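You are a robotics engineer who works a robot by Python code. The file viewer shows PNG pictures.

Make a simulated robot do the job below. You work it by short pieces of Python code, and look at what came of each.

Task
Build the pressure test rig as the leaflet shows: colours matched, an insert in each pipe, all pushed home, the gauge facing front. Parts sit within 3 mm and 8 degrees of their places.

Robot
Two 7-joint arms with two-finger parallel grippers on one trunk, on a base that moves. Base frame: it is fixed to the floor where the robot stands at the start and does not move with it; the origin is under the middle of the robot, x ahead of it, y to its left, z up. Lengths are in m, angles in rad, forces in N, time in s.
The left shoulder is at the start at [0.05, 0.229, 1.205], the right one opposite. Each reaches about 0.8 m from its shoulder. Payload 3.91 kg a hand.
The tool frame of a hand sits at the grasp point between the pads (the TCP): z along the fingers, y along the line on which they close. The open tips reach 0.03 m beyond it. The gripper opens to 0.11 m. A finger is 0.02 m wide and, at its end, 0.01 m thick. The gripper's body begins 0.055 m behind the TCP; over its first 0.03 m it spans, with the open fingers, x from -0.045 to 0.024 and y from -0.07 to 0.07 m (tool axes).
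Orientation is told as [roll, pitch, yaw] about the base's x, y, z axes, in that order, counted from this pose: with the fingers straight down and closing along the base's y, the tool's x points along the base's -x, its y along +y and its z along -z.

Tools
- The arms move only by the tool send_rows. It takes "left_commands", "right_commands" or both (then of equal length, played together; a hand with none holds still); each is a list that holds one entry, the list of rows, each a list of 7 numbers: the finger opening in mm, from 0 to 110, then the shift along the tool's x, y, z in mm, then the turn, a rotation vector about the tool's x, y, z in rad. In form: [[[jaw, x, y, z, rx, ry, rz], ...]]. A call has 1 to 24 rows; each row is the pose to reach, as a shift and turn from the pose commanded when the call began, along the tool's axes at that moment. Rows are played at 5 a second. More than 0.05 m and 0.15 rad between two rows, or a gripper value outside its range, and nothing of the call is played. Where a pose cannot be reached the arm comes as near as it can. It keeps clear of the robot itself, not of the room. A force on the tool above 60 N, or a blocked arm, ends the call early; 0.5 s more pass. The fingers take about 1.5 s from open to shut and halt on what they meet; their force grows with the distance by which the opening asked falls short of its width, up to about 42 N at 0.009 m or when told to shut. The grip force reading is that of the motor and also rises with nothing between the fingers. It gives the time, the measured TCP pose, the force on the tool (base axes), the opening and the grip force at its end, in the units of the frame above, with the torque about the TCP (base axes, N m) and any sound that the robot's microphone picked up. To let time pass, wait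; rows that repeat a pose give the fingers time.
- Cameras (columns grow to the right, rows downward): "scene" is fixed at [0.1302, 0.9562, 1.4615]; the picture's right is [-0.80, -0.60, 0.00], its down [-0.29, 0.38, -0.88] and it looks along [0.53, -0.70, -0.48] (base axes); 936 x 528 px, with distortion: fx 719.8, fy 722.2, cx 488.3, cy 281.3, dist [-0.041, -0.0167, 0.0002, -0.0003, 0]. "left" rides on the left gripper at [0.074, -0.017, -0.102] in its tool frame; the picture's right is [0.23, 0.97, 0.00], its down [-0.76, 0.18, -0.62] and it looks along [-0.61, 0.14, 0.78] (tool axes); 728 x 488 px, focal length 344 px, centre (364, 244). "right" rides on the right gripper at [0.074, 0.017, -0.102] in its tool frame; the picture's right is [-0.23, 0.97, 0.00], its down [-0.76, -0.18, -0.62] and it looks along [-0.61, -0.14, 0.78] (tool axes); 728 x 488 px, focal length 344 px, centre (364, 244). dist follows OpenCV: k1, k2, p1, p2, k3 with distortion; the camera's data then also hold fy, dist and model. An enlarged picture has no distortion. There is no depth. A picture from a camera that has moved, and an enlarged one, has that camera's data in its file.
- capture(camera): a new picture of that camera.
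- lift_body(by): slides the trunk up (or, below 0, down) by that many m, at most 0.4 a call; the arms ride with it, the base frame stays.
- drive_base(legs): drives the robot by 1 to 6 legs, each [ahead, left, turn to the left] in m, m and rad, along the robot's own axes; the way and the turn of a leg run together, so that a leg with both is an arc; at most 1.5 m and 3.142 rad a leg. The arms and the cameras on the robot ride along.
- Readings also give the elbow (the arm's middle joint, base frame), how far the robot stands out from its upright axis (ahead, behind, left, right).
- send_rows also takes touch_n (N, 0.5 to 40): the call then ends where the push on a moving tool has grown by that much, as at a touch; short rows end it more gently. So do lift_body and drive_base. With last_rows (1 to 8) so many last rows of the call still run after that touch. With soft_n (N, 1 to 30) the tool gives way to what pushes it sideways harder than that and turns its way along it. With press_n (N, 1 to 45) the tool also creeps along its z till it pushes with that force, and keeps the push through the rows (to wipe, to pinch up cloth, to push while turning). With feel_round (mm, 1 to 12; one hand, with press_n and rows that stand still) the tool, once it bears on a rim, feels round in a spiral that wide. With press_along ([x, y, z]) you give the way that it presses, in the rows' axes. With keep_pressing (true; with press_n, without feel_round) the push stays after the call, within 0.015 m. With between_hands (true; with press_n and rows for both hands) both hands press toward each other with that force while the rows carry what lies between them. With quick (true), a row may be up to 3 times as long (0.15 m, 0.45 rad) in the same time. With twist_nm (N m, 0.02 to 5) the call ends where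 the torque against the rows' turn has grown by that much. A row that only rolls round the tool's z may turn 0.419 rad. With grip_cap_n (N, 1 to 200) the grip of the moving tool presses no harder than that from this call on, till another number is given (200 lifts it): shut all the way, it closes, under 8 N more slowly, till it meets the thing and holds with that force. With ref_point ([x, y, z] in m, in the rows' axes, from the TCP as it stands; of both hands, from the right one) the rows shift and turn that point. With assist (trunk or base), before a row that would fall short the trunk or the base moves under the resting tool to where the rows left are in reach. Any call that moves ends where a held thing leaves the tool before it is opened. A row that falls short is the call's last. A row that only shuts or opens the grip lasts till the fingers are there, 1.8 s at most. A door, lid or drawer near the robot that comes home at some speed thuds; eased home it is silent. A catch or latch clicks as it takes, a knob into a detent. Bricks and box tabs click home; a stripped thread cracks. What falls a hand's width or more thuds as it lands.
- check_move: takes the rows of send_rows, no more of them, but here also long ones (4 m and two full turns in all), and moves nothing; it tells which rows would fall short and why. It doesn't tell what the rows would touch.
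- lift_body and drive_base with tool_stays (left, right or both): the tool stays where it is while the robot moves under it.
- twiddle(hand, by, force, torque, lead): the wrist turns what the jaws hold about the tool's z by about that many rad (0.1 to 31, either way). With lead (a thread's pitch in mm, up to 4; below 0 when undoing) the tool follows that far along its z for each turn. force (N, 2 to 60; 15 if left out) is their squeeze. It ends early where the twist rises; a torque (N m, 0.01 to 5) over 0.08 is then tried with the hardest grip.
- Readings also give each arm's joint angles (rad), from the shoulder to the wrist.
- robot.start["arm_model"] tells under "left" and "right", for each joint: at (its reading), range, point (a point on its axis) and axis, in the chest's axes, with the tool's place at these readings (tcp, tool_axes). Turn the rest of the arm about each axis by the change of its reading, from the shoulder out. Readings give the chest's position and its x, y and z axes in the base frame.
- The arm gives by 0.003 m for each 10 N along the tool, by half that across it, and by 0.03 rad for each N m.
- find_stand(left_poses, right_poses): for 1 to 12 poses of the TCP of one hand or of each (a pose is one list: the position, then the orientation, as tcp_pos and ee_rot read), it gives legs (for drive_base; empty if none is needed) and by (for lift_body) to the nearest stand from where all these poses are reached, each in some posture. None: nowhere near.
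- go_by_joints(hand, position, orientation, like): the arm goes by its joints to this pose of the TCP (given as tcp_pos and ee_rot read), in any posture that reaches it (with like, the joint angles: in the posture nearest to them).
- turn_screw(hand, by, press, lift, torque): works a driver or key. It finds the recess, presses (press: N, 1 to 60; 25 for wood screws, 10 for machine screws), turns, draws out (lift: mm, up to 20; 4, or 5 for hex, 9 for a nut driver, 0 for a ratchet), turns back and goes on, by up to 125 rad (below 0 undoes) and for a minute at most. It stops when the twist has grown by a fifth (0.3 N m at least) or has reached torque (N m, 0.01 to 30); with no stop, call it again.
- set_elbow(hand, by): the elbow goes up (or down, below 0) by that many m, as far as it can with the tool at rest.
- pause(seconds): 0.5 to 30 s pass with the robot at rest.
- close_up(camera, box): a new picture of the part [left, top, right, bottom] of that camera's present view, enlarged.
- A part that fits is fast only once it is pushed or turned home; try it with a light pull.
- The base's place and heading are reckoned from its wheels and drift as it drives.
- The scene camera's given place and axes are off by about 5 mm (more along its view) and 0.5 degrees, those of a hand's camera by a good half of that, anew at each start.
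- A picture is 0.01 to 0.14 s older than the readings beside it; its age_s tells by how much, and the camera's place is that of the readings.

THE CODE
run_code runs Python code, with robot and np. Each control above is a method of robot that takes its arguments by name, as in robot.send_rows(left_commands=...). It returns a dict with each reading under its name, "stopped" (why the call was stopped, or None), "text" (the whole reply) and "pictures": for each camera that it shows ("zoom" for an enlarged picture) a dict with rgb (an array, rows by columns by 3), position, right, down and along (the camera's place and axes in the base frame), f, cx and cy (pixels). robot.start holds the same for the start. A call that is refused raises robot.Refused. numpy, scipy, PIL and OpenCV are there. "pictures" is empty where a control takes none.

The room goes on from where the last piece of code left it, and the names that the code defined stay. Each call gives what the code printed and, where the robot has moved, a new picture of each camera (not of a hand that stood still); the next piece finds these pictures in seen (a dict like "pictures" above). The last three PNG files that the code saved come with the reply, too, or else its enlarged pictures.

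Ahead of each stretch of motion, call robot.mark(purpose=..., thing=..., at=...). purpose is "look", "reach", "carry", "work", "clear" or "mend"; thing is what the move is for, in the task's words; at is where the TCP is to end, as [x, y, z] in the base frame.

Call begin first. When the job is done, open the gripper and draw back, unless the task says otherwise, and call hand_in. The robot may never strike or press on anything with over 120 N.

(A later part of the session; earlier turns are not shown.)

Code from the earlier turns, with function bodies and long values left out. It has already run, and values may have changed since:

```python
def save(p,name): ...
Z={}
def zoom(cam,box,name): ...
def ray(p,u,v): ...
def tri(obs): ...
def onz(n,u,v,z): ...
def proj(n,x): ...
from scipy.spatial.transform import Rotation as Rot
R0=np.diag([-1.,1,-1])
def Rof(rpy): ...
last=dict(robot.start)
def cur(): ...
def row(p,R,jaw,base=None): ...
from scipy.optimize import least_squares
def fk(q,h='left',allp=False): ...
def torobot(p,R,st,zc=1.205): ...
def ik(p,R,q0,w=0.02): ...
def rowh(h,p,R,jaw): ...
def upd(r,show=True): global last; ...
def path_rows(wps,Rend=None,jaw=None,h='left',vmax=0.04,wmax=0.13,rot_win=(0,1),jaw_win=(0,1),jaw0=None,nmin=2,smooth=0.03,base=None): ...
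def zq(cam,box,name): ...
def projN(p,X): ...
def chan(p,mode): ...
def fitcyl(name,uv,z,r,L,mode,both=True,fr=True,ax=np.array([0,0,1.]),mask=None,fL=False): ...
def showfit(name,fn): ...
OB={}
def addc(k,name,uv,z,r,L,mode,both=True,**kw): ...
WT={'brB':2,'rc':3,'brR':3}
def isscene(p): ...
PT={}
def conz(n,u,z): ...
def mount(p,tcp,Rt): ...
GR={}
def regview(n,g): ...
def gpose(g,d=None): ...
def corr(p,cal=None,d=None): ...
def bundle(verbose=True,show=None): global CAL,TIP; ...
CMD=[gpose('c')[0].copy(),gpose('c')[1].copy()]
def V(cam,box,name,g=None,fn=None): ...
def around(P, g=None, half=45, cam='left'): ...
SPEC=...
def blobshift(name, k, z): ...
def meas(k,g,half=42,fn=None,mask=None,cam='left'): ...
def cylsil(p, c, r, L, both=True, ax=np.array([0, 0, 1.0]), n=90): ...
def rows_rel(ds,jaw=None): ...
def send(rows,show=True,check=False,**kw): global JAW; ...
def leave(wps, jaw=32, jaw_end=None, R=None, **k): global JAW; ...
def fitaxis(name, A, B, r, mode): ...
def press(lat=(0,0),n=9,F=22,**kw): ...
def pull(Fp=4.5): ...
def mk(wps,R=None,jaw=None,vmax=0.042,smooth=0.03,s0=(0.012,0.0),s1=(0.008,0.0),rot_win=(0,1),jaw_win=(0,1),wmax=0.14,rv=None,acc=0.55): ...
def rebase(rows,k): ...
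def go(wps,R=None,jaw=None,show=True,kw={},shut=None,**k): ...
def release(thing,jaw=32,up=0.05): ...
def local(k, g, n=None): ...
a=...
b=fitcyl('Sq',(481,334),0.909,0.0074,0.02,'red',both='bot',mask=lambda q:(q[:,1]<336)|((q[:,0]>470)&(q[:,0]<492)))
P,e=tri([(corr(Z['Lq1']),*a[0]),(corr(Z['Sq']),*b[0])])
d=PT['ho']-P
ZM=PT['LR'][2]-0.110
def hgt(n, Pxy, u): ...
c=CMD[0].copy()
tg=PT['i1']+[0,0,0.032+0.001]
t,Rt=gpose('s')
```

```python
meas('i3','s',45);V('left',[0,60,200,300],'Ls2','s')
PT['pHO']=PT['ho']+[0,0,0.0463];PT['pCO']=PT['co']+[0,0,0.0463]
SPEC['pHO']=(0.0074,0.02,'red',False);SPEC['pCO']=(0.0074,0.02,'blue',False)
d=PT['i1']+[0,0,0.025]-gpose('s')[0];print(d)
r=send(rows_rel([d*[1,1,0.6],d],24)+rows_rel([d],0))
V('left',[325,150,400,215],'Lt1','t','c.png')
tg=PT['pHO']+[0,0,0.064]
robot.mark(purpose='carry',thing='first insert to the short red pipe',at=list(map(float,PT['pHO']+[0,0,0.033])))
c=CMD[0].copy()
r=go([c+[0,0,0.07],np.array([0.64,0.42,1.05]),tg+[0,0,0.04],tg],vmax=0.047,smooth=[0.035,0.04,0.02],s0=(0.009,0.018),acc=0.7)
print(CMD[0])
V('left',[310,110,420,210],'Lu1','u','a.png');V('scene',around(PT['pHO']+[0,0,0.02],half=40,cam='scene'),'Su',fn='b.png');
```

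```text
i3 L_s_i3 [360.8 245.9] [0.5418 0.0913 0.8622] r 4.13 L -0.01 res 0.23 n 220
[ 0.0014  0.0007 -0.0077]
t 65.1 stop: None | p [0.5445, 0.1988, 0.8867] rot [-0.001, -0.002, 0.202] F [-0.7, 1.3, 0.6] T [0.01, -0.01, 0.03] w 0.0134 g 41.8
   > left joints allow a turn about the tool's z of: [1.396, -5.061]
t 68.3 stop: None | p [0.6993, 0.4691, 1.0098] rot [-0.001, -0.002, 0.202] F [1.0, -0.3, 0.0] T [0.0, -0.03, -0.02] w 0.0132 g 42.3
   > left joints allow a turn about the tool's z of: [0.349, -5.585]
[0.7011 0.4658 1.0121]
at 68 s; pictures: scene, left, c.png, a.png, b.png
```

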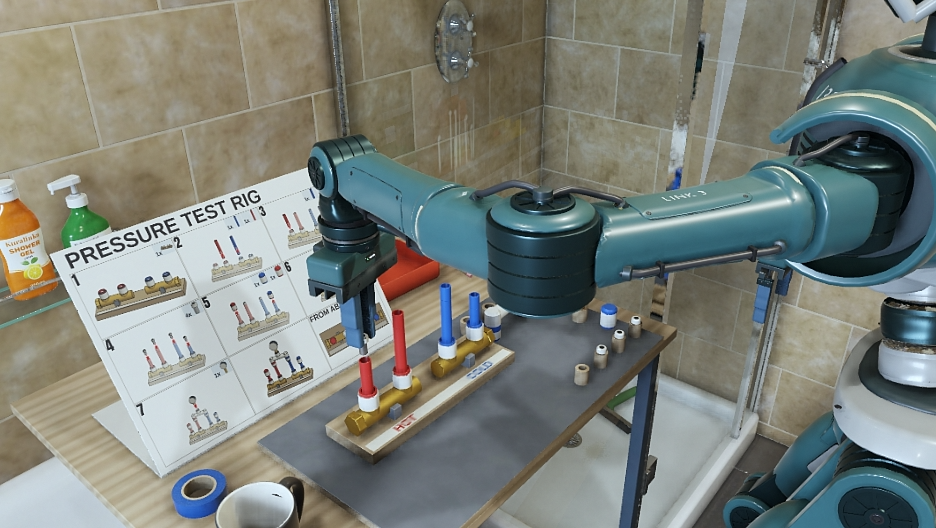

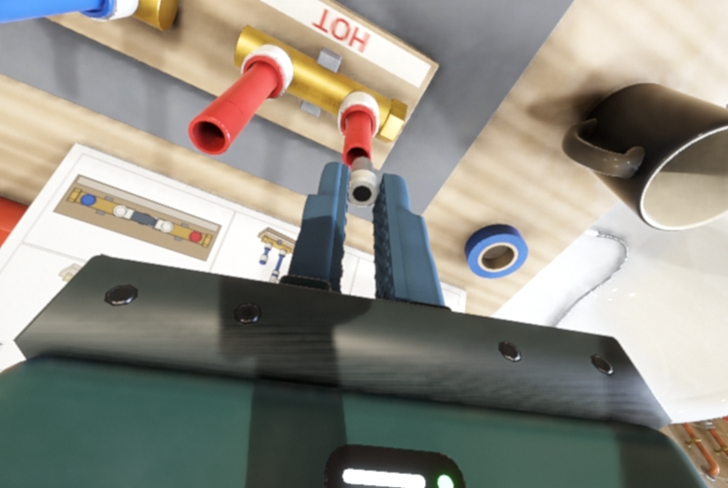

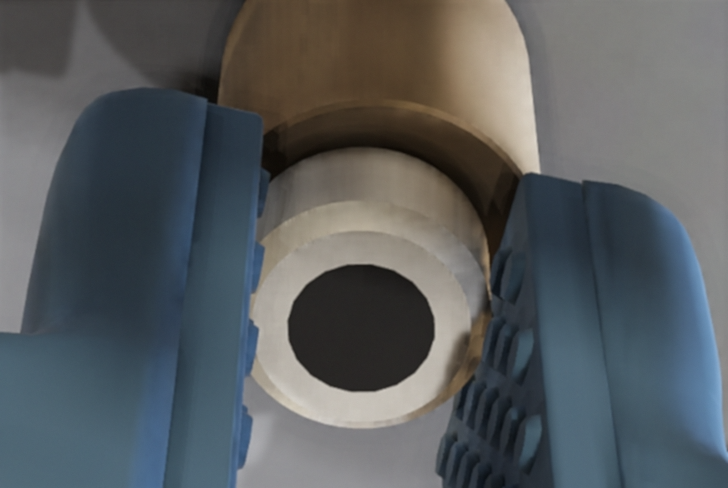

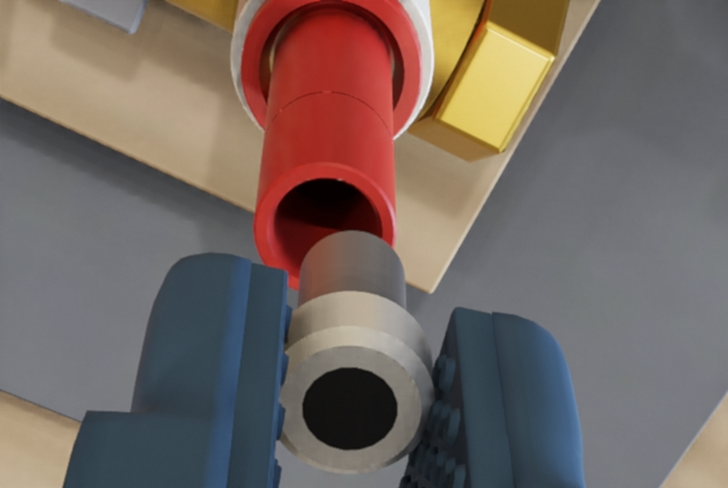

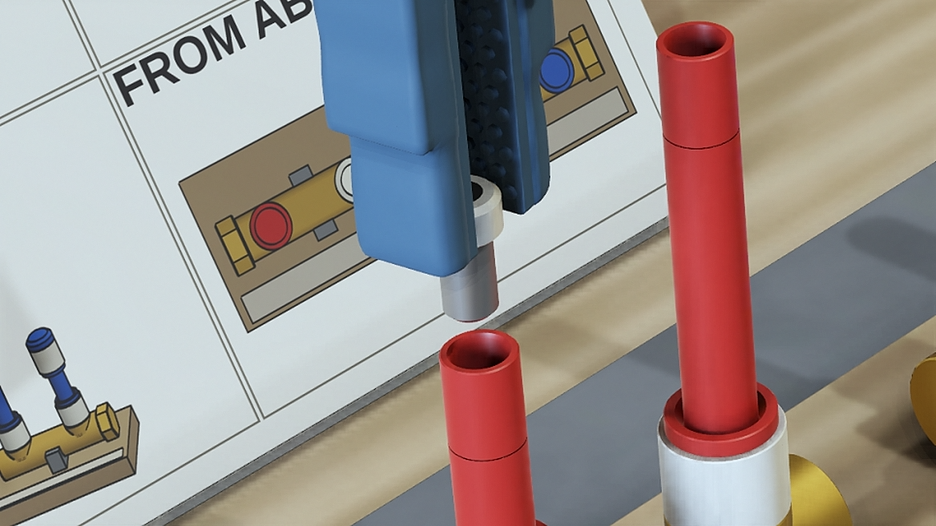

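```python
meas('pHI','u',50)
addc('pHO','Su',(480,352),PT['pHO'][2],0.0074,0.02,'red',both=False)
addc('pHO','Lu1',(326,227),PT['pHO'][2],0.0074,0.02,'red',both=False,mask=lambda q:(q[:,1]<235)|((q[:,0]<282)))
bundle(show=['pHO','ho','pHI'])
t,Rt=gpose('u')
top=fitcyl('Lu1',(350,409),t[2]-0.025,0.0041,0.0001,'dark',both=True);print(top)
def manual_circle(n,l,r_,near,rad,z):
    # centre of a level circle from its left and right edge columns and the row of its outermost near point
    pc=corr(Z[n])
    def f(x):
        a=np.linspace(0,2*np.pi,720);q=projN(pc,np.c_[x[0]+rad*np.cos(a),x[1]+rad*np.sin(a),np.full(720,z)])
        return [(q[:,0].min()+q[:,0].max()-l-r_)/2,(q[:,1].max() if isscene(Z[n]) else q[:,1].min())-near]
    x=least_squares(f,onz(pc,(l+r_)/2,near,z)[:2],x_scale=1e-3).x
    return projN(pc,np.r_[x,z])
ua=manual_circle('Lu1',299.5,405,230.5,0.0054,0.958);ub=manual_circle('Su',442,499.5,322,0.0054,0.958)
P,e=tri([(corr(Z['Lu1']),*ua),(corr(Z['Su']),*ub)]);print('tip',P,e,'pipe-tip',(PT['pHO']-P)*1e3,'tool',Rt.T@(P-t))
for z in(0.024,0.025,0.026): print(Rt.T@(conz('Lu1',top[0],t[2]-z)-t))
showfit('Lu1','a.png')
```

```text
pHI L_u_pHI [362.4 246.6] [0.7009 0.4036 0.988 ] r 7.50 L 20.00 res 0.25 n 130
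pHO Su [479.1 352.1] [0.6947 0.4636 0.9481] r 7.47 L 20.00 res 0.24 n 130
pHO Lu1 [325.2 231.6] [0.7026 0.4637 0.9481] r 7.49 L 20.00 res 0.23 n 59
   res brB sBr [-0.12  0.39]
   res brB Lb1 [-1.23 -0.76]
   res brB Lc3 [0.48 0.49]
   res brB Li3 [0.2  0.35]
   res rc sBr [0.5 0.3]
   res rc Lb3 [-0.13  0.41]
cal [-0.47  1.25 -0.28  0.82 -0.27 -0.51  9.18  0.94 -0.68 -2.56 -1.41  6.7 ] tip [0.009 0.001 0.032] cost 15.3
   p [0.7588 0.0856 0.9018] read [0.7583 0.0862 0.9013] cam [0.7596 0.0857 0.9028] [-0.11 -0.4  -0.18 -0.   -0.    0.  ]
   q [0.7027 0.4672 0.9819] read [0.7028 0.4677 0.9815] cam [0.702  0.4666 0.9821] [ 0.29  0.06  0.13  0.08 -0.14 -0.04]
   s [0.5415 0.1983 0.8949] read [0.5414 0.1986 0.8949] cam [0.5426 0.198  0.8955] [-0.49 -0.05 -0.26 -0.    0.05 -0.  ]
   u [0.7005 0.4684 1.0102] read [0.6993 0.4691 1.0098] cam [0.7019 0.4676 1.0109] [-0.15  0.02 -0.1  -0.    0.03 -0.  ]
ho [0.7012 0.4658 0.9019] 4
pHI [0.6996 0.4057 0.9881] 5
pHO [0.7013 0.4657 0.9479] 2
held LRtop [ 0.003   0.0001 -0.0097]
(array([349.9522, 409.8517]), array([0.7011, 0.4661, 0.9852]), np.float64(0.004102485710139027), np.float64(9.999811675569788e-05), 0.24295282592511885, 220)
tip [0.6996 0.4681 0.9605] [np.float64(0.0), np.float64(0.0)] pipe-tip [  1.7416  -2.3922 -12.6073] tool [ 0.0011 -0.0001  0.0497]
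[ 0.0015 -0.0002  0.024 ]
[ 0.0009 -0.0001  0.025 ]
[0.0004 0.     0.026 ]
at 68 s; pictures: a.png
```

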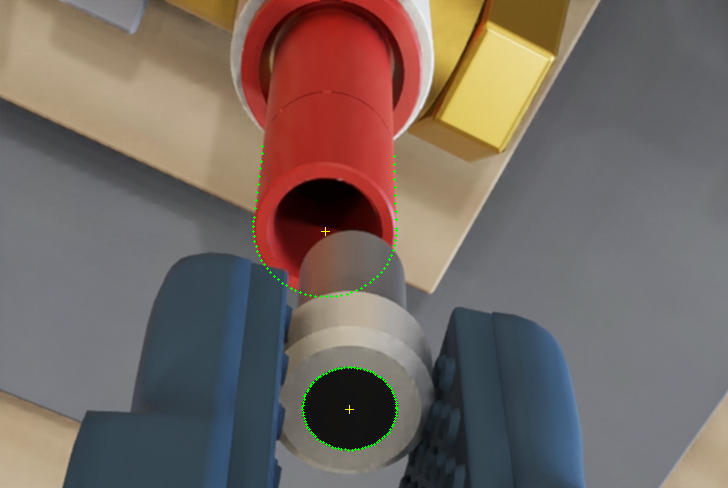

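```python
INS=Rt.T@(P-t)
d=PT['pHO']-P
r=send(rows_rel([[d[0]*0.6,d[1]*0.6,-0.004],[d[0]*0.8,d[1]*0.8,-0.008],[d[0]*0.8,d[1]*0.8,-0.0097]]))
def where(g,keys):
    # hand pose from known landmarks, the map held fixed
    for k in keys: meas(k,g,50)
    return solvepose(g)
def solvepose(g):
    ob=[(k,n,u) for k in OB for n,u in OB[k].items() if Z[n].get('g')==g]
    def f(d):
        res=list(d[:3]/0.0008)+list(d[3:]/0.0013)
        for k,n,u in ob:
            p=corr(Z[n],d=d);res+=list((projN(p,PT[k])-u)/p['f']*((PT[k]-p['position'])@p['along'])/(0.00015*WT.get(k,1)))
        return res
    s=least_squares(f,np.zeros(6),x_scale=1e-3,loss='soft_l1',f_scale=2);GR[g]['d']=s.x
    print('pose',g,gpose(g)[0],'d',np.round(s.x*1e3,2),'cost',round(s.cost,1),'cmd',CMD[0]);return gpose(g)
t,Rt=where('v',['pHI'])
print('pipe-tip',(PT['pHO']-(t+Rt@INS))*1e3)
V('left',[310,110,420,210],'Lv1','v','a.png');V('scene',around(PT['pHO']+[0,0,0.01],half=25,cam='scene'),'Sv',fn='b.png');
```

```text
t 69.2 stop: None | p [0.7014, 0.4658, 1.0019] rot [-0.001, -0.002, 0.202] F [-0.7, -0.8, -0.3] T [-0.03, -0.01, 0.01] w 0.0132 g 42.0
   > left joints allow a turn about the tool's z of: [0.349, -5.585]
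pHI L_v_pHI [362.3 236.8] [0.6987 0.4038 0.9881] r 7.40 L 20.00 res 0.25 n 130
pose v [0.7022 0.4654 1.0017] d [ 0.4   0.23  0.17 -0.02 -0.01  0.06] cost 0.2 cmd [0.7025 0.4638 1.0024]
pipe-tip [ 0.0608  0.593  -4.0474]
at 69 s; pictures: scene, left, a.png, b.png
```

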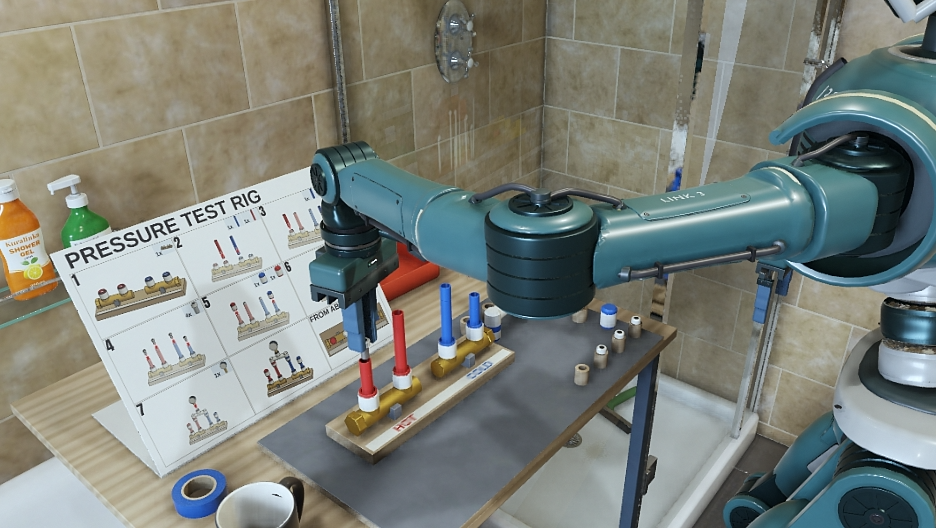

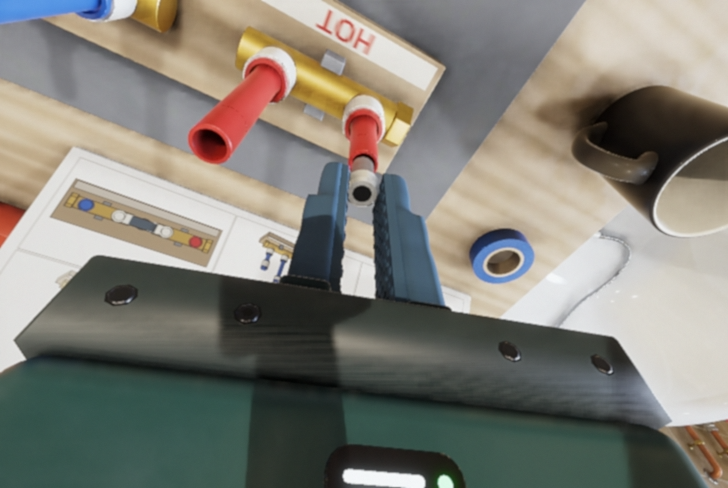

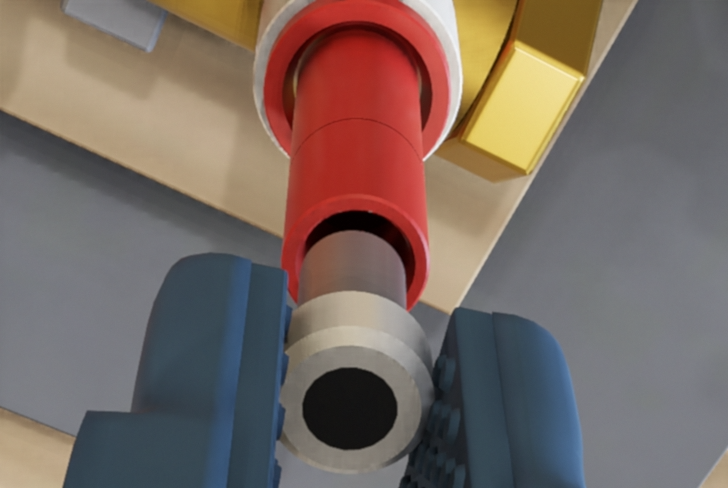

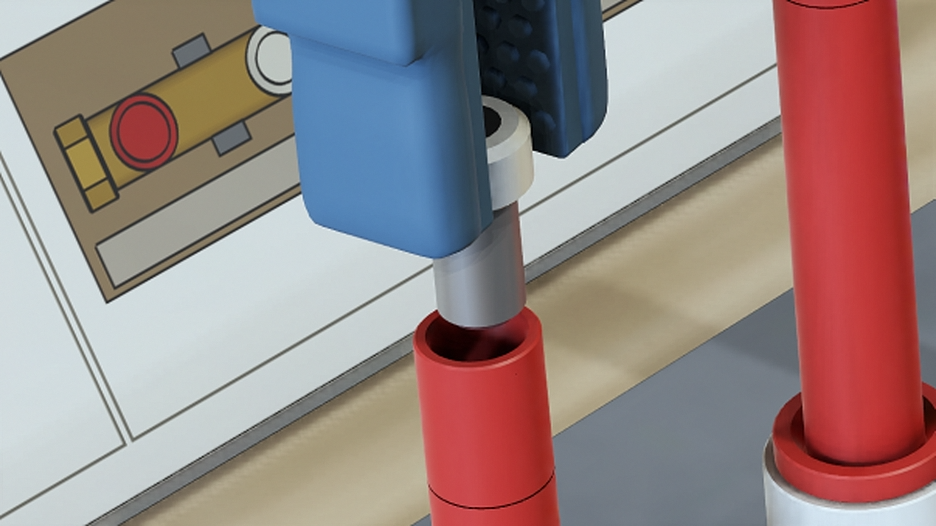

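```python
robot.mark(purpose='work',thing='push the insert into the short red pipe',at=[0.7022,0.466,0.981])
r=press((0.0,0.0009),10,F=16)
V('scene',around(PT['pHO']+[0,0,0.01],half=25,cam='scene'),'Sw',fn='b.png');V('left',[310,110,420,210],'Lw1','w','a.png');
```

```text
t 71.4 stop: None | p [0.7021, 0.466, 0.98] rot [-0.002, -0.007, 0.204] F [-2.0, 0.4, 14.9] T [0.01, 0.17, 0.01] w 0.0132 g 42.0
   > left joints allow a turn about the tool's z of: [0.349, -5.585]
at 71 s; pictures: scene, left, b.png, a.png
```

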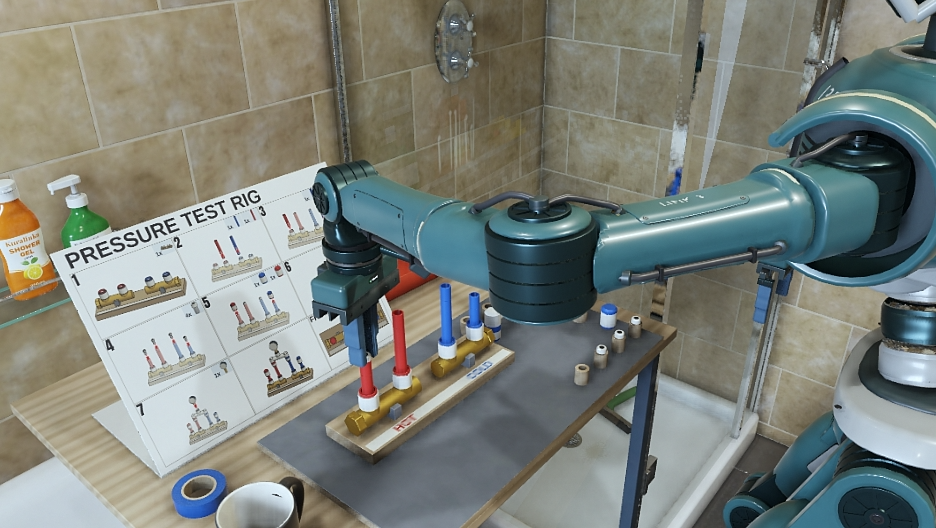

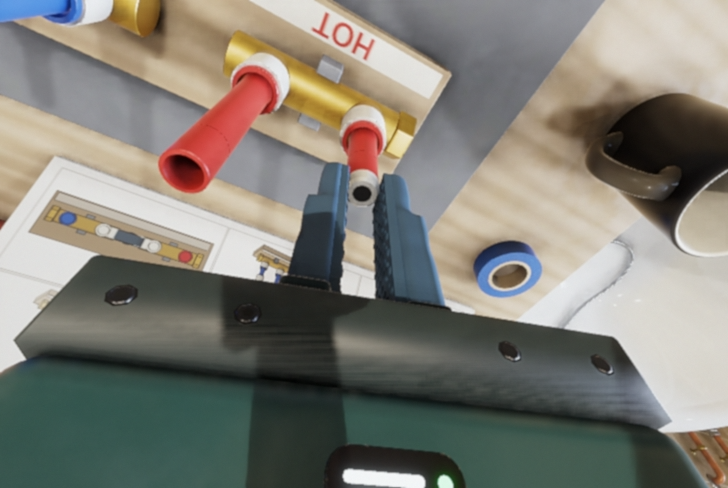

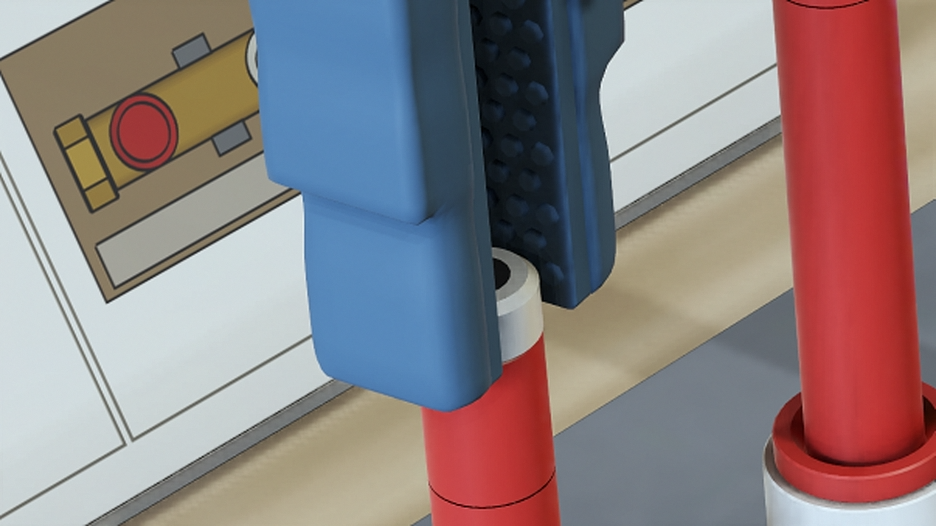

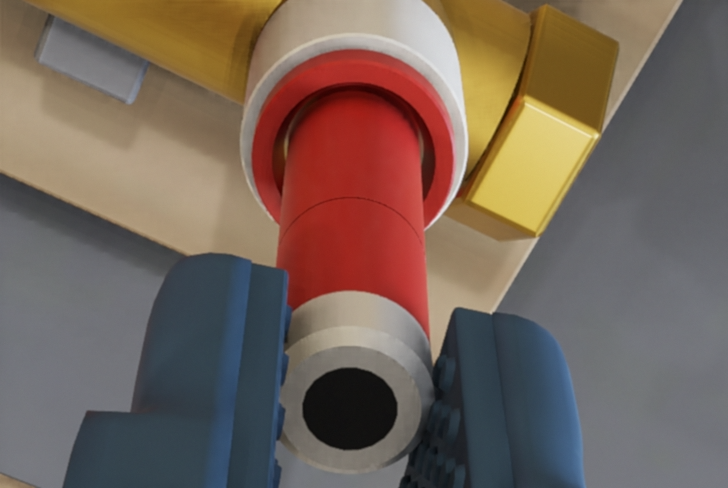

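```python
r=press((0.0,0.0),5,F=28)
V('scene',around(PT['pHO']+[0,0,0.01],half=25,cam='scene'),'Sx',fn='b.png');V('left',[310,110,420,210],'Lx1','x','a.png');
```

```text
t 72.6 stop: None | p [0.7022, 0.466, 0.9799] rot [-0.002, -0.015, 0.203] F [-2.8, 1.7, 29.1] T [0.06, 0.2, -0.02] w 0.0132 g 41.7
   > left joints allow a turn about the tool's z of: [0.349, -5.585]
at 73 s; pictures: scene, b.png, a.png
```

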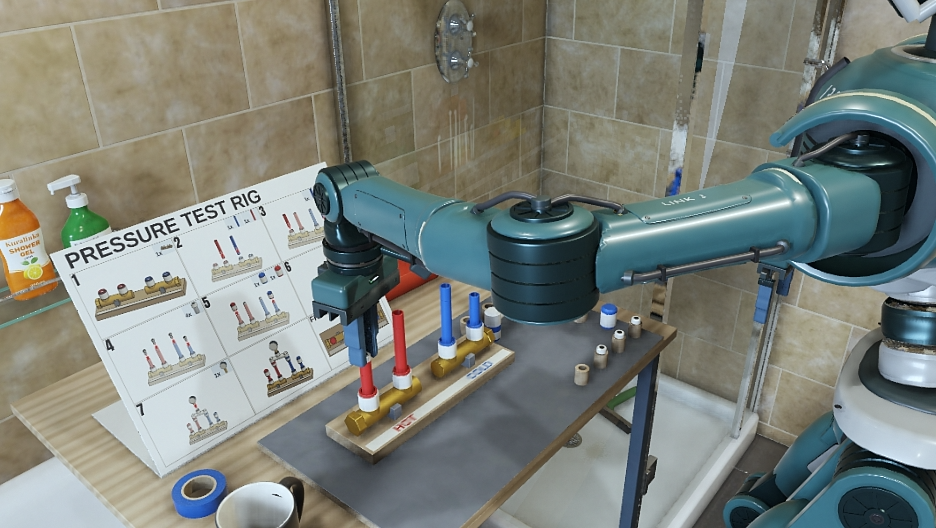

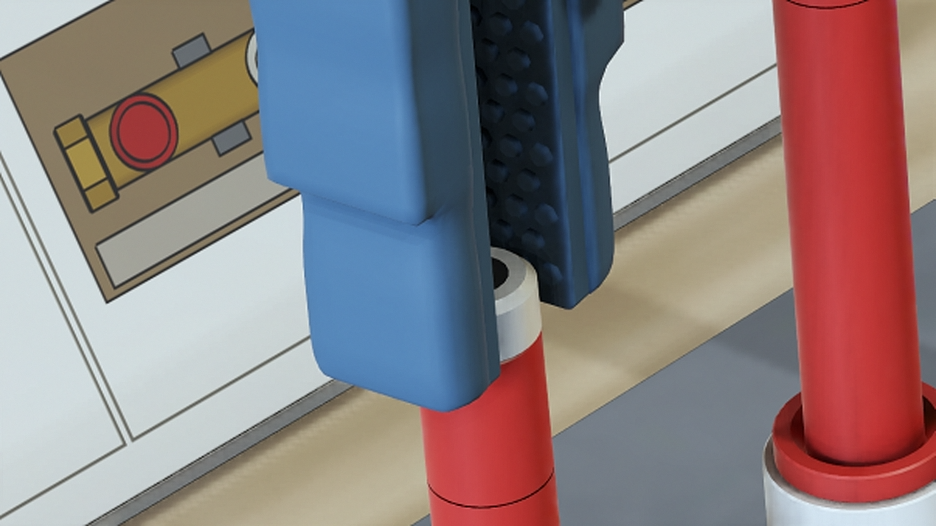

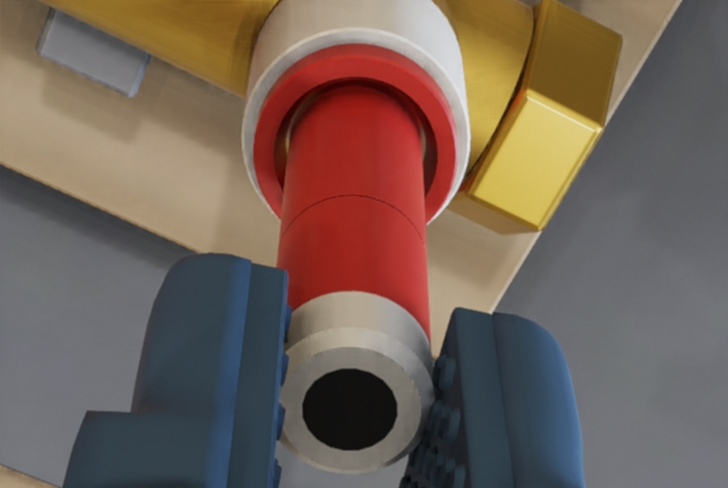

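```python
robot.mark(purpose='work',thing='light pull on the insert',at=[0.7022,0.466,0.982])
pull(4)
V('scene',around(PT['pHO']+[0,0,0.01],half=25,cam='scene'),'Sy',fn='b.png');
```

```text
t 73.7 stop: None | p [0.7018, 0.467, 0.983] rot [-0.004, -0.005, 0.201] F [0.4, -1.3, -0.2] T [-0.01, -0.03, 0.02] w 0.0132 g 41.8
   > left joints allow a turn about the tool's z of: [0.349, -5.585]
mean [1.55, -0.63, -0.74]
at 74 s; pictures: scene, b.png
```

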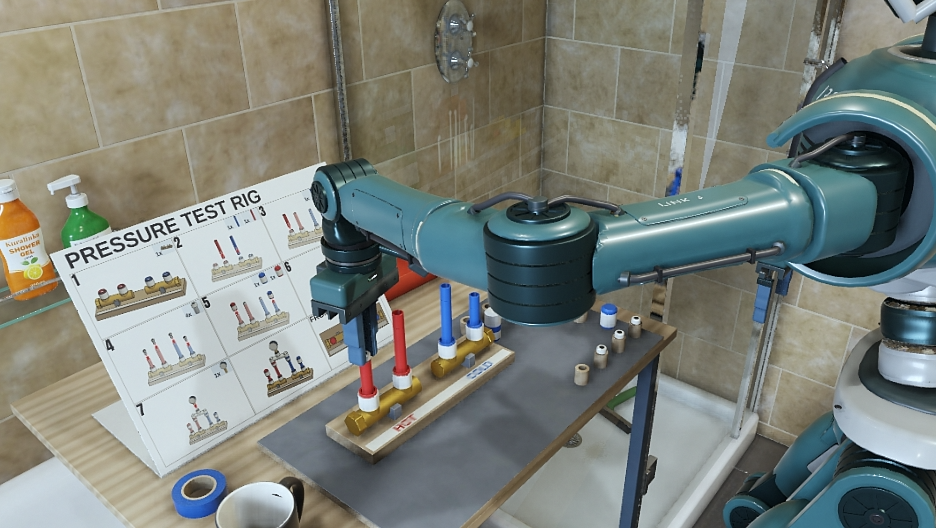

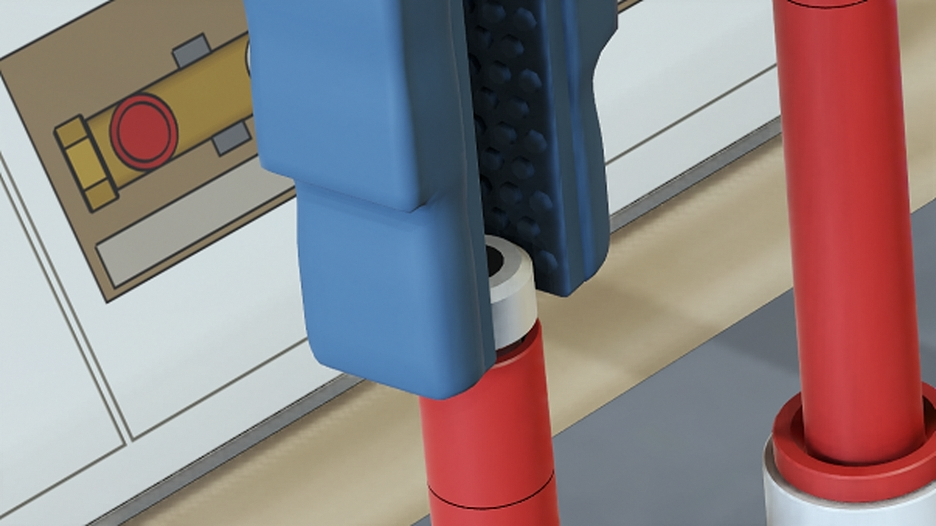

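```python
robot.mark(purpose='work',thing='lift the insert clear and press it home again',at=[0.7022,0.466,0.98])
r=send(rows_rel([[0.0002,-0.0004,0.007],[0.0002,-0.0004,0.015],[0.0002,-0.0004,0.020]]))
t,Rt=where('z',['pHI']);d=PT['pHO']-(t+Rt@INS);print(d*1e3)
r=press(d[:2],10,F=24)
V('scene',around(PT['pHO']+[0,0,0.01],half=25,cam='scene'),'Sz',fn='b.png');
```

```text
t 74.8 stop: None | p [0.7016, 0.4654, 1.003] rot [-0.003, -0.003, 0.201] F [-0.2, -0.6, 0.2] T [-0.01, 0.01, -0.03] w 0.0132 g 42.2
   > left joints allow a turn about the tool's z of: [0.349, -5.585]
pHI L_z_pHI [352.2 245.6] [0.7012 0.4039 0.9881] r 7.52 L 20.00 res 0.25 n 130
pose z [0.7024 0.4664 1.0035] d [-0.28  0.66 -0.32  0.08  0.01 -0.05] cost 0.5 cmd [0.7027 0.4643 1.0031]
[-0.2613 -0.3449 -5.9042]
t 77.0 stop: None | p [0.7015, 0.467, 0.9813] rot [-0.002, -0.013, 0.202] F [-2.7, 0.6, 25.5] T [0.01, 0.17, 0.01] w 0.0132 g 42.0
   > left joints allow a turn about the tool's z of: [0.349, -5.585]
at 77 s; pictures: scene, b.png
```

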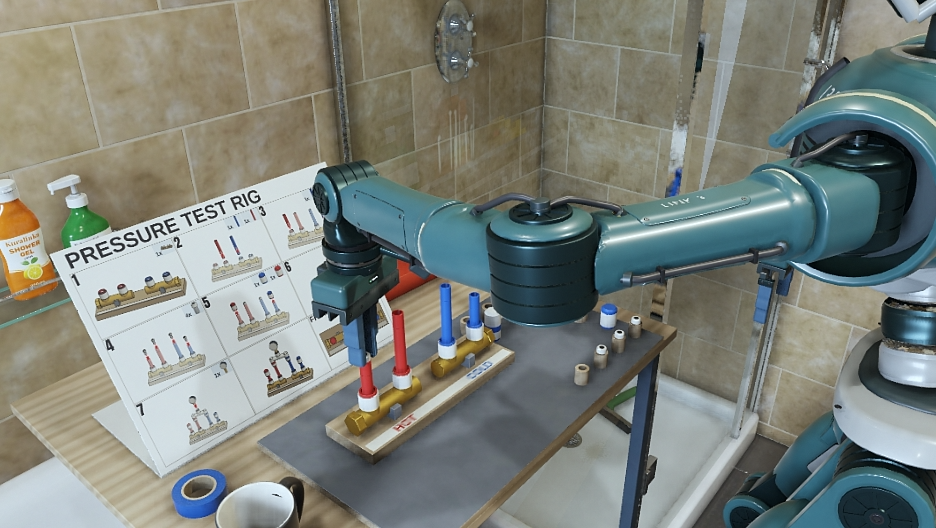

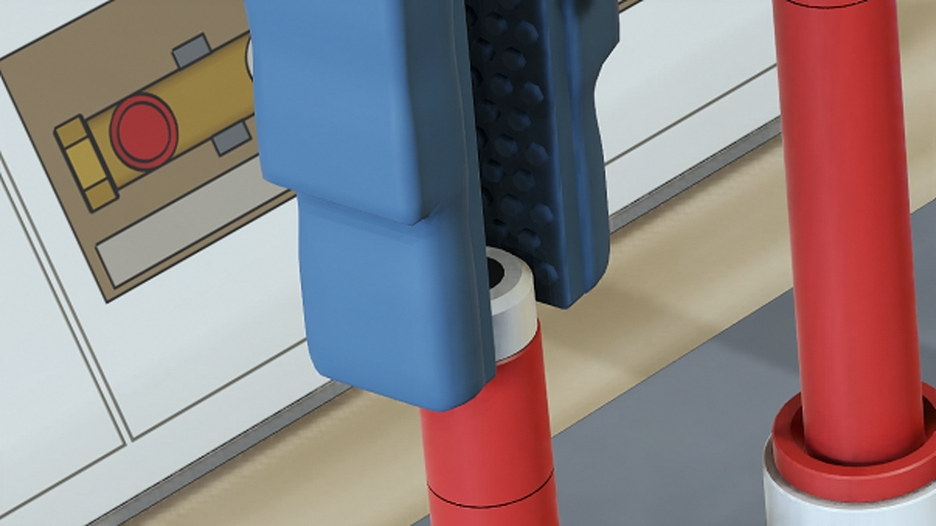

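```python
def unload_release(thing,jaw=28,lat=(0,0),keep=3.0):
    dz=max(0,(last['left_wrist_force'][2]-keep)/1880);z=last['left_tcp_pos'][2]
    robot.mark(purpose='clear',thing=thing,at=list(map(float,np.r_[CMD[0][:2],z+0.05])))
    l=[lat[0],lat[1],dz]
    rows=rows_rel([np.array(l)*0.6,l])+rows_rel([l],jaw)
    r=send(rows);CMD[0][2]=(z+last['left_tcp_pos'][2])/2-0.0005
    return r
unload_release('first insert')
CMD[0][:2]=[0.7022,0.4655]
c=CMD[0].copy();tg=PT['i2']+[0.0008,0.0003,0.032+0.001]
robot.mark(purpose='reach',thing='second insert',at=list(map(float,PT['i2']+[0,0,0.025])))
r=go([c+[0,0,0.06],c+[-0.07,-0.10,0.055],tg+[0,0,0.06],tg],jaw=28,smooth=[0.025,0.04,0.025],vmax=0.047)
t,Rt=where('A',['i2','i3']);print('in tool',Rt.T@(PT['i2']-t))
V('scene',around(PT['pHO']+[0,0,0.0],half=25,cam='scene'),'SA',fn='b.png');
```

```text
t 78.0 stop: None | p [0.7029, 0.4664, 0.9783] rot [-0.002, -0.004, 0.202] F [-0.4, 0.2, -0.6] T [0.01, 0.0, 0.0] w 0.0281 g 0.1
   > left joints allow a turn about the tool's z of: [0.349, -5.585]
t 80.9 stop: None | p [0.5439, 0.1458, 0.8957] rot [-0.003, -0.004, 0.2] F [-0.1, 0.1, -0.3] T [0.0, 0.0, 0.0] w 0.0281 g 0.1
   > left joints allow a turn about the tool's z of: [1.571, -4.887]
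i2 L_A_i2 [360.  248.9] [0.5424 0.1446 0.8622] r 4.09 L 0.04 res 0.23 n 220
i3 L_A_i3 [362.5 249.5] [0.5413 0.0917 0.8622] r 4.11 L -0.08 res 0.22 n 220
pose A [0.5435 0.1459 0.8961] d [-0.62  0.05  0.15 -0.05  0.05  0.07] cost 0.4 cmd [0.5427 0.1463 0.8952]
in tool [0.0017 0.0005 0.0338]
at 81 s; pictures: scene, left, b.png
```

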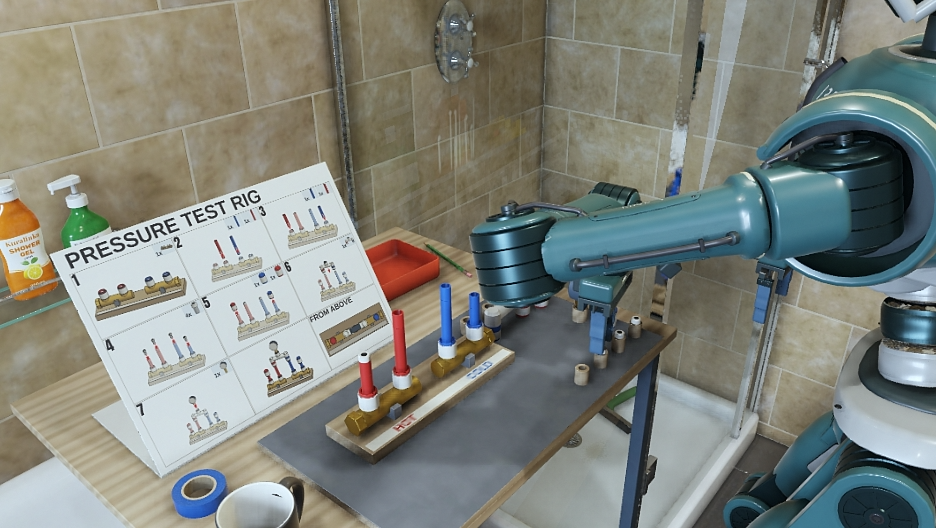

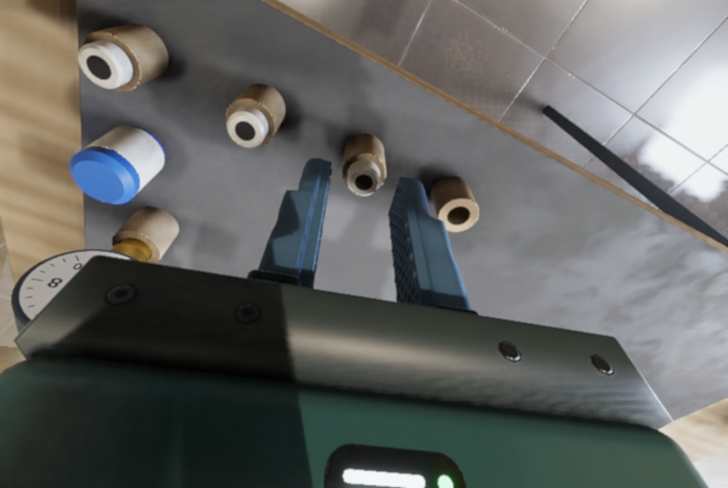

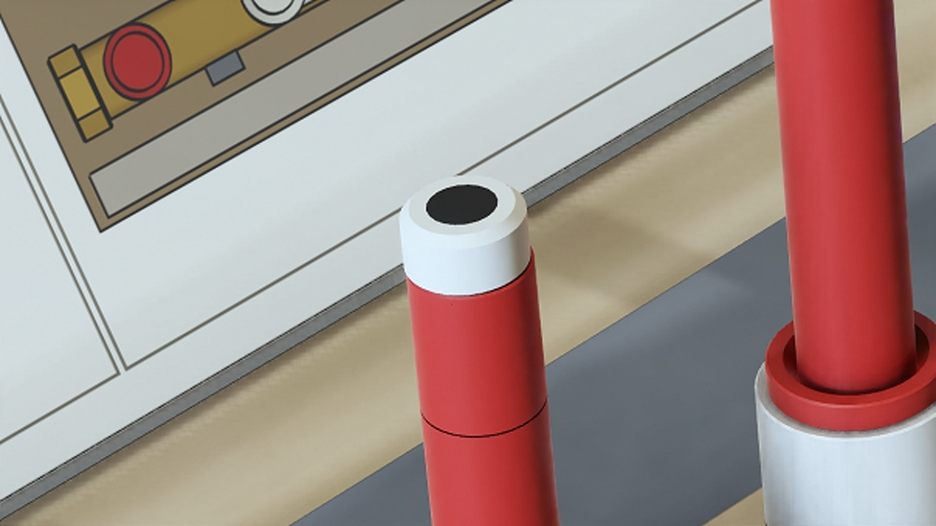

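```python
meas('i4','A',45);V('left',[40,110,220,290],'LA2','A')
def take_insert(k,g):
    d=PT[k]+[0,0,0.025]-gpose(g)[0];print('d',d*1e3)
    return send(rows_rel([d*[1,1,0.6],d],24)+rows_rel([d],0))
def carry_insert(pk,thing,via,off=(0,0)):
    tg=PT[pk]+[off[0],off[1],0.0555]
    robot.mark(purpose='carry',thing=thing,at=list(map(float,PT[pk]+[0,0,0.033])))
    c=CMD[0].copy()
    return go([c+[0,0,0.07],via,tg+[0,0,0.045],tg],vmax=0.047,smooth=[0.035,0.04,0.02],s0=(0.009,0.015),s1=(0.006,0.004),acc=0.6)
def insert_offset(pk,g,keys,mode):
    n='L%s1'%g;V('left',[310,110,420,210],n,g,'a.png');V('scene',around(PT[pk]+[0,0,0.012],half=25,cam='scene'),'S'+g,fn='b.png')
    t,Rt=where(g,keys)
    top=fitcyl(n,(350,412),t[2]-0.025,0.0041,0.0001,'dark',both=True);print('top',top[0],top[2],top[4],'tool',Rt.T@(conz(n,top[0],t[2]-0.025)-t))
    print('pipe in tool',Rt.T@(PT[pk]-t),'px',projN(corr(Z[n]),PT[pk]))
    return t,Rt
take_insert('i2','A')
carry_insert('pHI','second insert to the long red pipe',np.array([0.64,0.35,1.075]),(0,-0.0008))
t,Rt=insert_offset('pHI','B',['pCI','pCO'],'red')
```

```text
i4 L_A_i4 [361.1 244.9] [0.5401 0.0389 0.8622] r 4.11 L -0.02 res 0.24 n 220
d [-1.6287  0.1107 -8.8406]
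t 82.3 stop: None | p [0.542, 0.1469, 0.8867] rot [-0.003, -0.004, 0.202] F [0.7, -0.7, -0.5] T [-0.04, 0.02, -0.02] w 0.013 g 41.5
   > left joints allow a turn about the tool's z of: [1.571, -4.887]
t 85.7 stop: None | p [0.6975, 0.4068, 1.0413] rot [-0.002, -0.004, 0.2] F [-0.1, 0.8, 0.1] T [0.0, 0.03, 0.01] w 0.013 g 42.4
   > left joints allow a turn about the tool's z of: [0.524, -5.411]
pCI L_B_pCI [366.8 245.6] [0.6976 0.3139 0.988 ] r 7.47 L 20.00 res 0.24 n 130
pCO L_B_pCO [351.4 -14.9] [0.6958 0.2541 0.9481] r 7.48 L 20.00 res 0.27 n 62
pose B [0.6982 0.4059 1.042 ] d [-0.05 -0.21  0.04 -0.05 -0.01  0.01] cost 0.0 cmd [0.6996 0.4049 1.0436]
top [346.8869 423.3692] 0.004115000975124323 0.24261102030904344 tool [-0.0004 -0.0001  0.025 ]
pipe in tool [-0.0011 -0.0003  0.0539] px [344.7554 281.355 ]
at 86 s; pictures: scene, left, a.png, b.png
```

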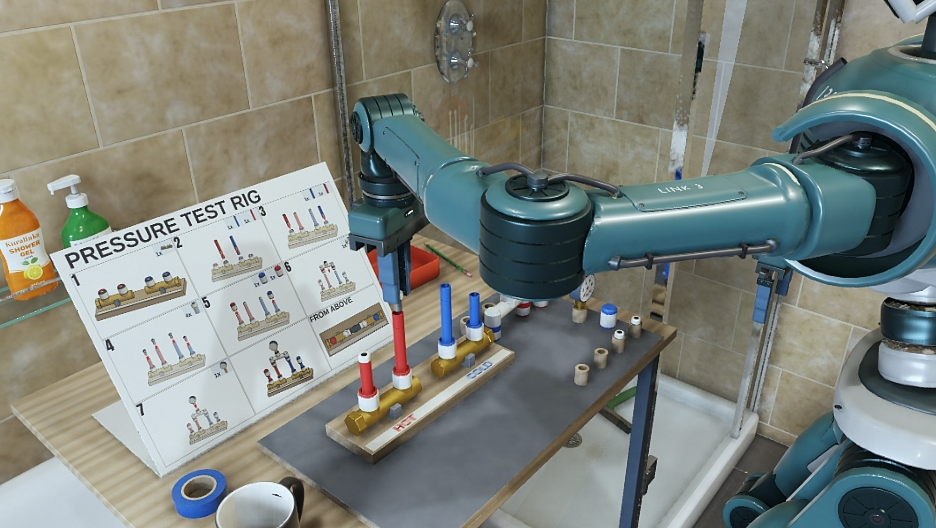

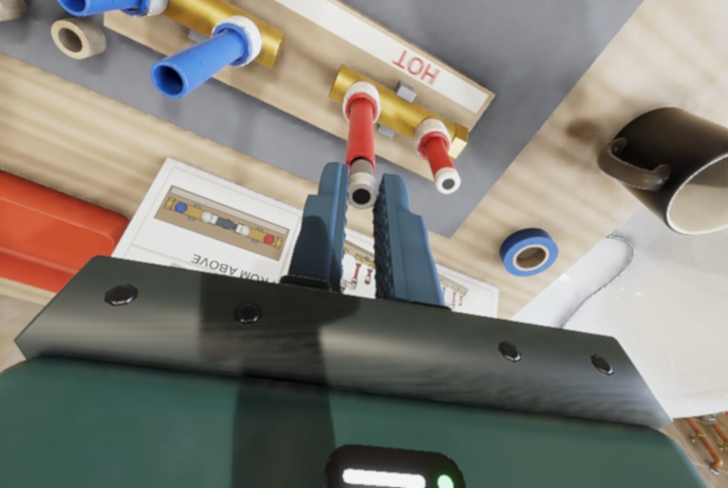

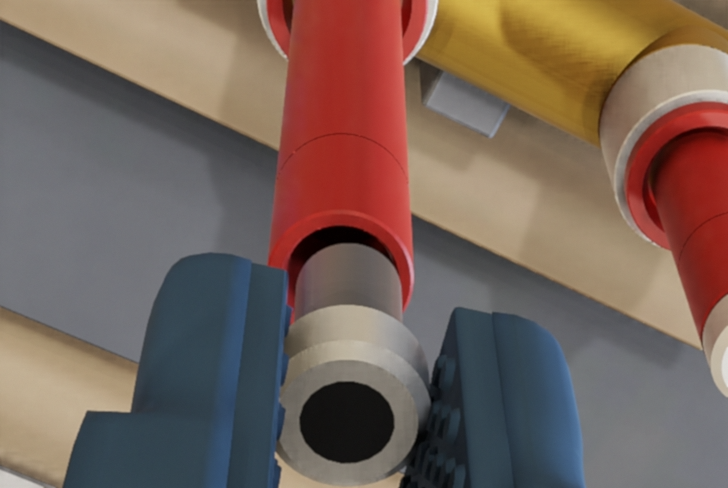

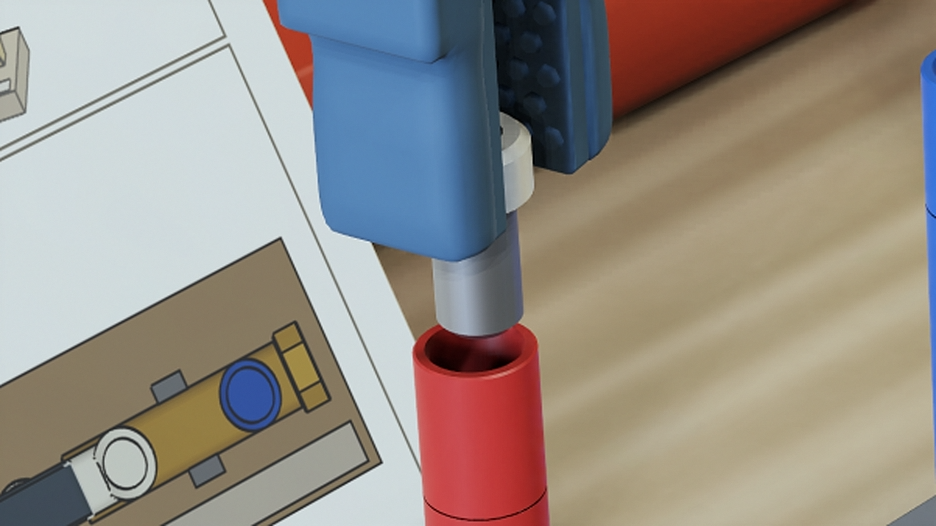

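```python
robot.mark(purpose='work',thing='push the insert into the long red pipe',at=[0.6993,0.4056,1.021])
r=press((0.0004,-0.0003),9,F=15)
V('scene',around(PT['pHI']+[0,0,0.012],half=25,cam='scene'),'SC',fn='a.png')
if abs(last['left_tcp_pos'][2]-1.0208)<0.002 and last['left_wrist_force'][2]>9:
    unload_release('second insert',keep=1.5)
    c=CMD[0].copy();tg=PT['i3']+[0.0,0.0,0.032+0.001]
    robot.mark(purpose='reach',thing='third insert',at=list(map(float,PT['i3']+[0,0,0.025])))
    r=go([c+[0,0,0.035],c+[-0.07,-0.12,0.02],tg+[0,0,0.075],tg],jaw=28,smooth=[0.015,0.04,0.03],vmax=0.047)
    t,Rt=where('D',['i3','i4']);print('in tool',Rt.T@(PT['i3']-t))
    V('scene',around(PT['pHI']+[0,0,0.0],half=25,cam='scene'),'SD',fn='b.png');
```

```text
t 87.6 stop: None | p [0.6982, 0.4043, 1.0211] rot [-0.002, -0.007, 0.201] F [-2.0, 1.6, 16.6] T [0.1, 0.14, -0.01] w 0.013 g 41.8
   > left joints allow a turn about the tool's z of: [0.524, -5.411]
t 88.7 stop: None | p [0.6981, 0.4072, 1.0218] rot [-0.004, -0.005, 0.203] F [0.0, -0.4, 0.0] T [-0.03, 0.04, 0.0] w 0.0278 g 0.0
   > left joints allow a turn about the tool's z of: [0.524, -5.411]
t 91.8 stop: None | p [0.537, 0.0953, 0.896] rot [-0.004, -0.005, 0.203] F [0.6, -0.4, -0.7] T [0.01, 0.04, 0.01] w 0.0278 g 0.1
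   > left joints allow a turn about the tool's z of: [1.745, -4.712]
i3 L_D_i3 [378.6 250.9] [0.5415 0.0928 0.8622] r 4.10 L 0.04 res 0.22 n 220
i4 L_D_i4 [375.1 252.4] [0.5404 0.0398 0.8622] r 4.13 L -0.08 res 0.24 n 220
pose D [0.5384 0.0938 0.8948] d [ 0.23 -1.22 -0.84  0.14 -0.02 -0.35] cost 2.4 cmd [0.5409 0.0929 0.8952]
in tool [-0.0021 -0.0012  0.0326]
at 92 s; pictures: scene, left, a.png, b.png
```

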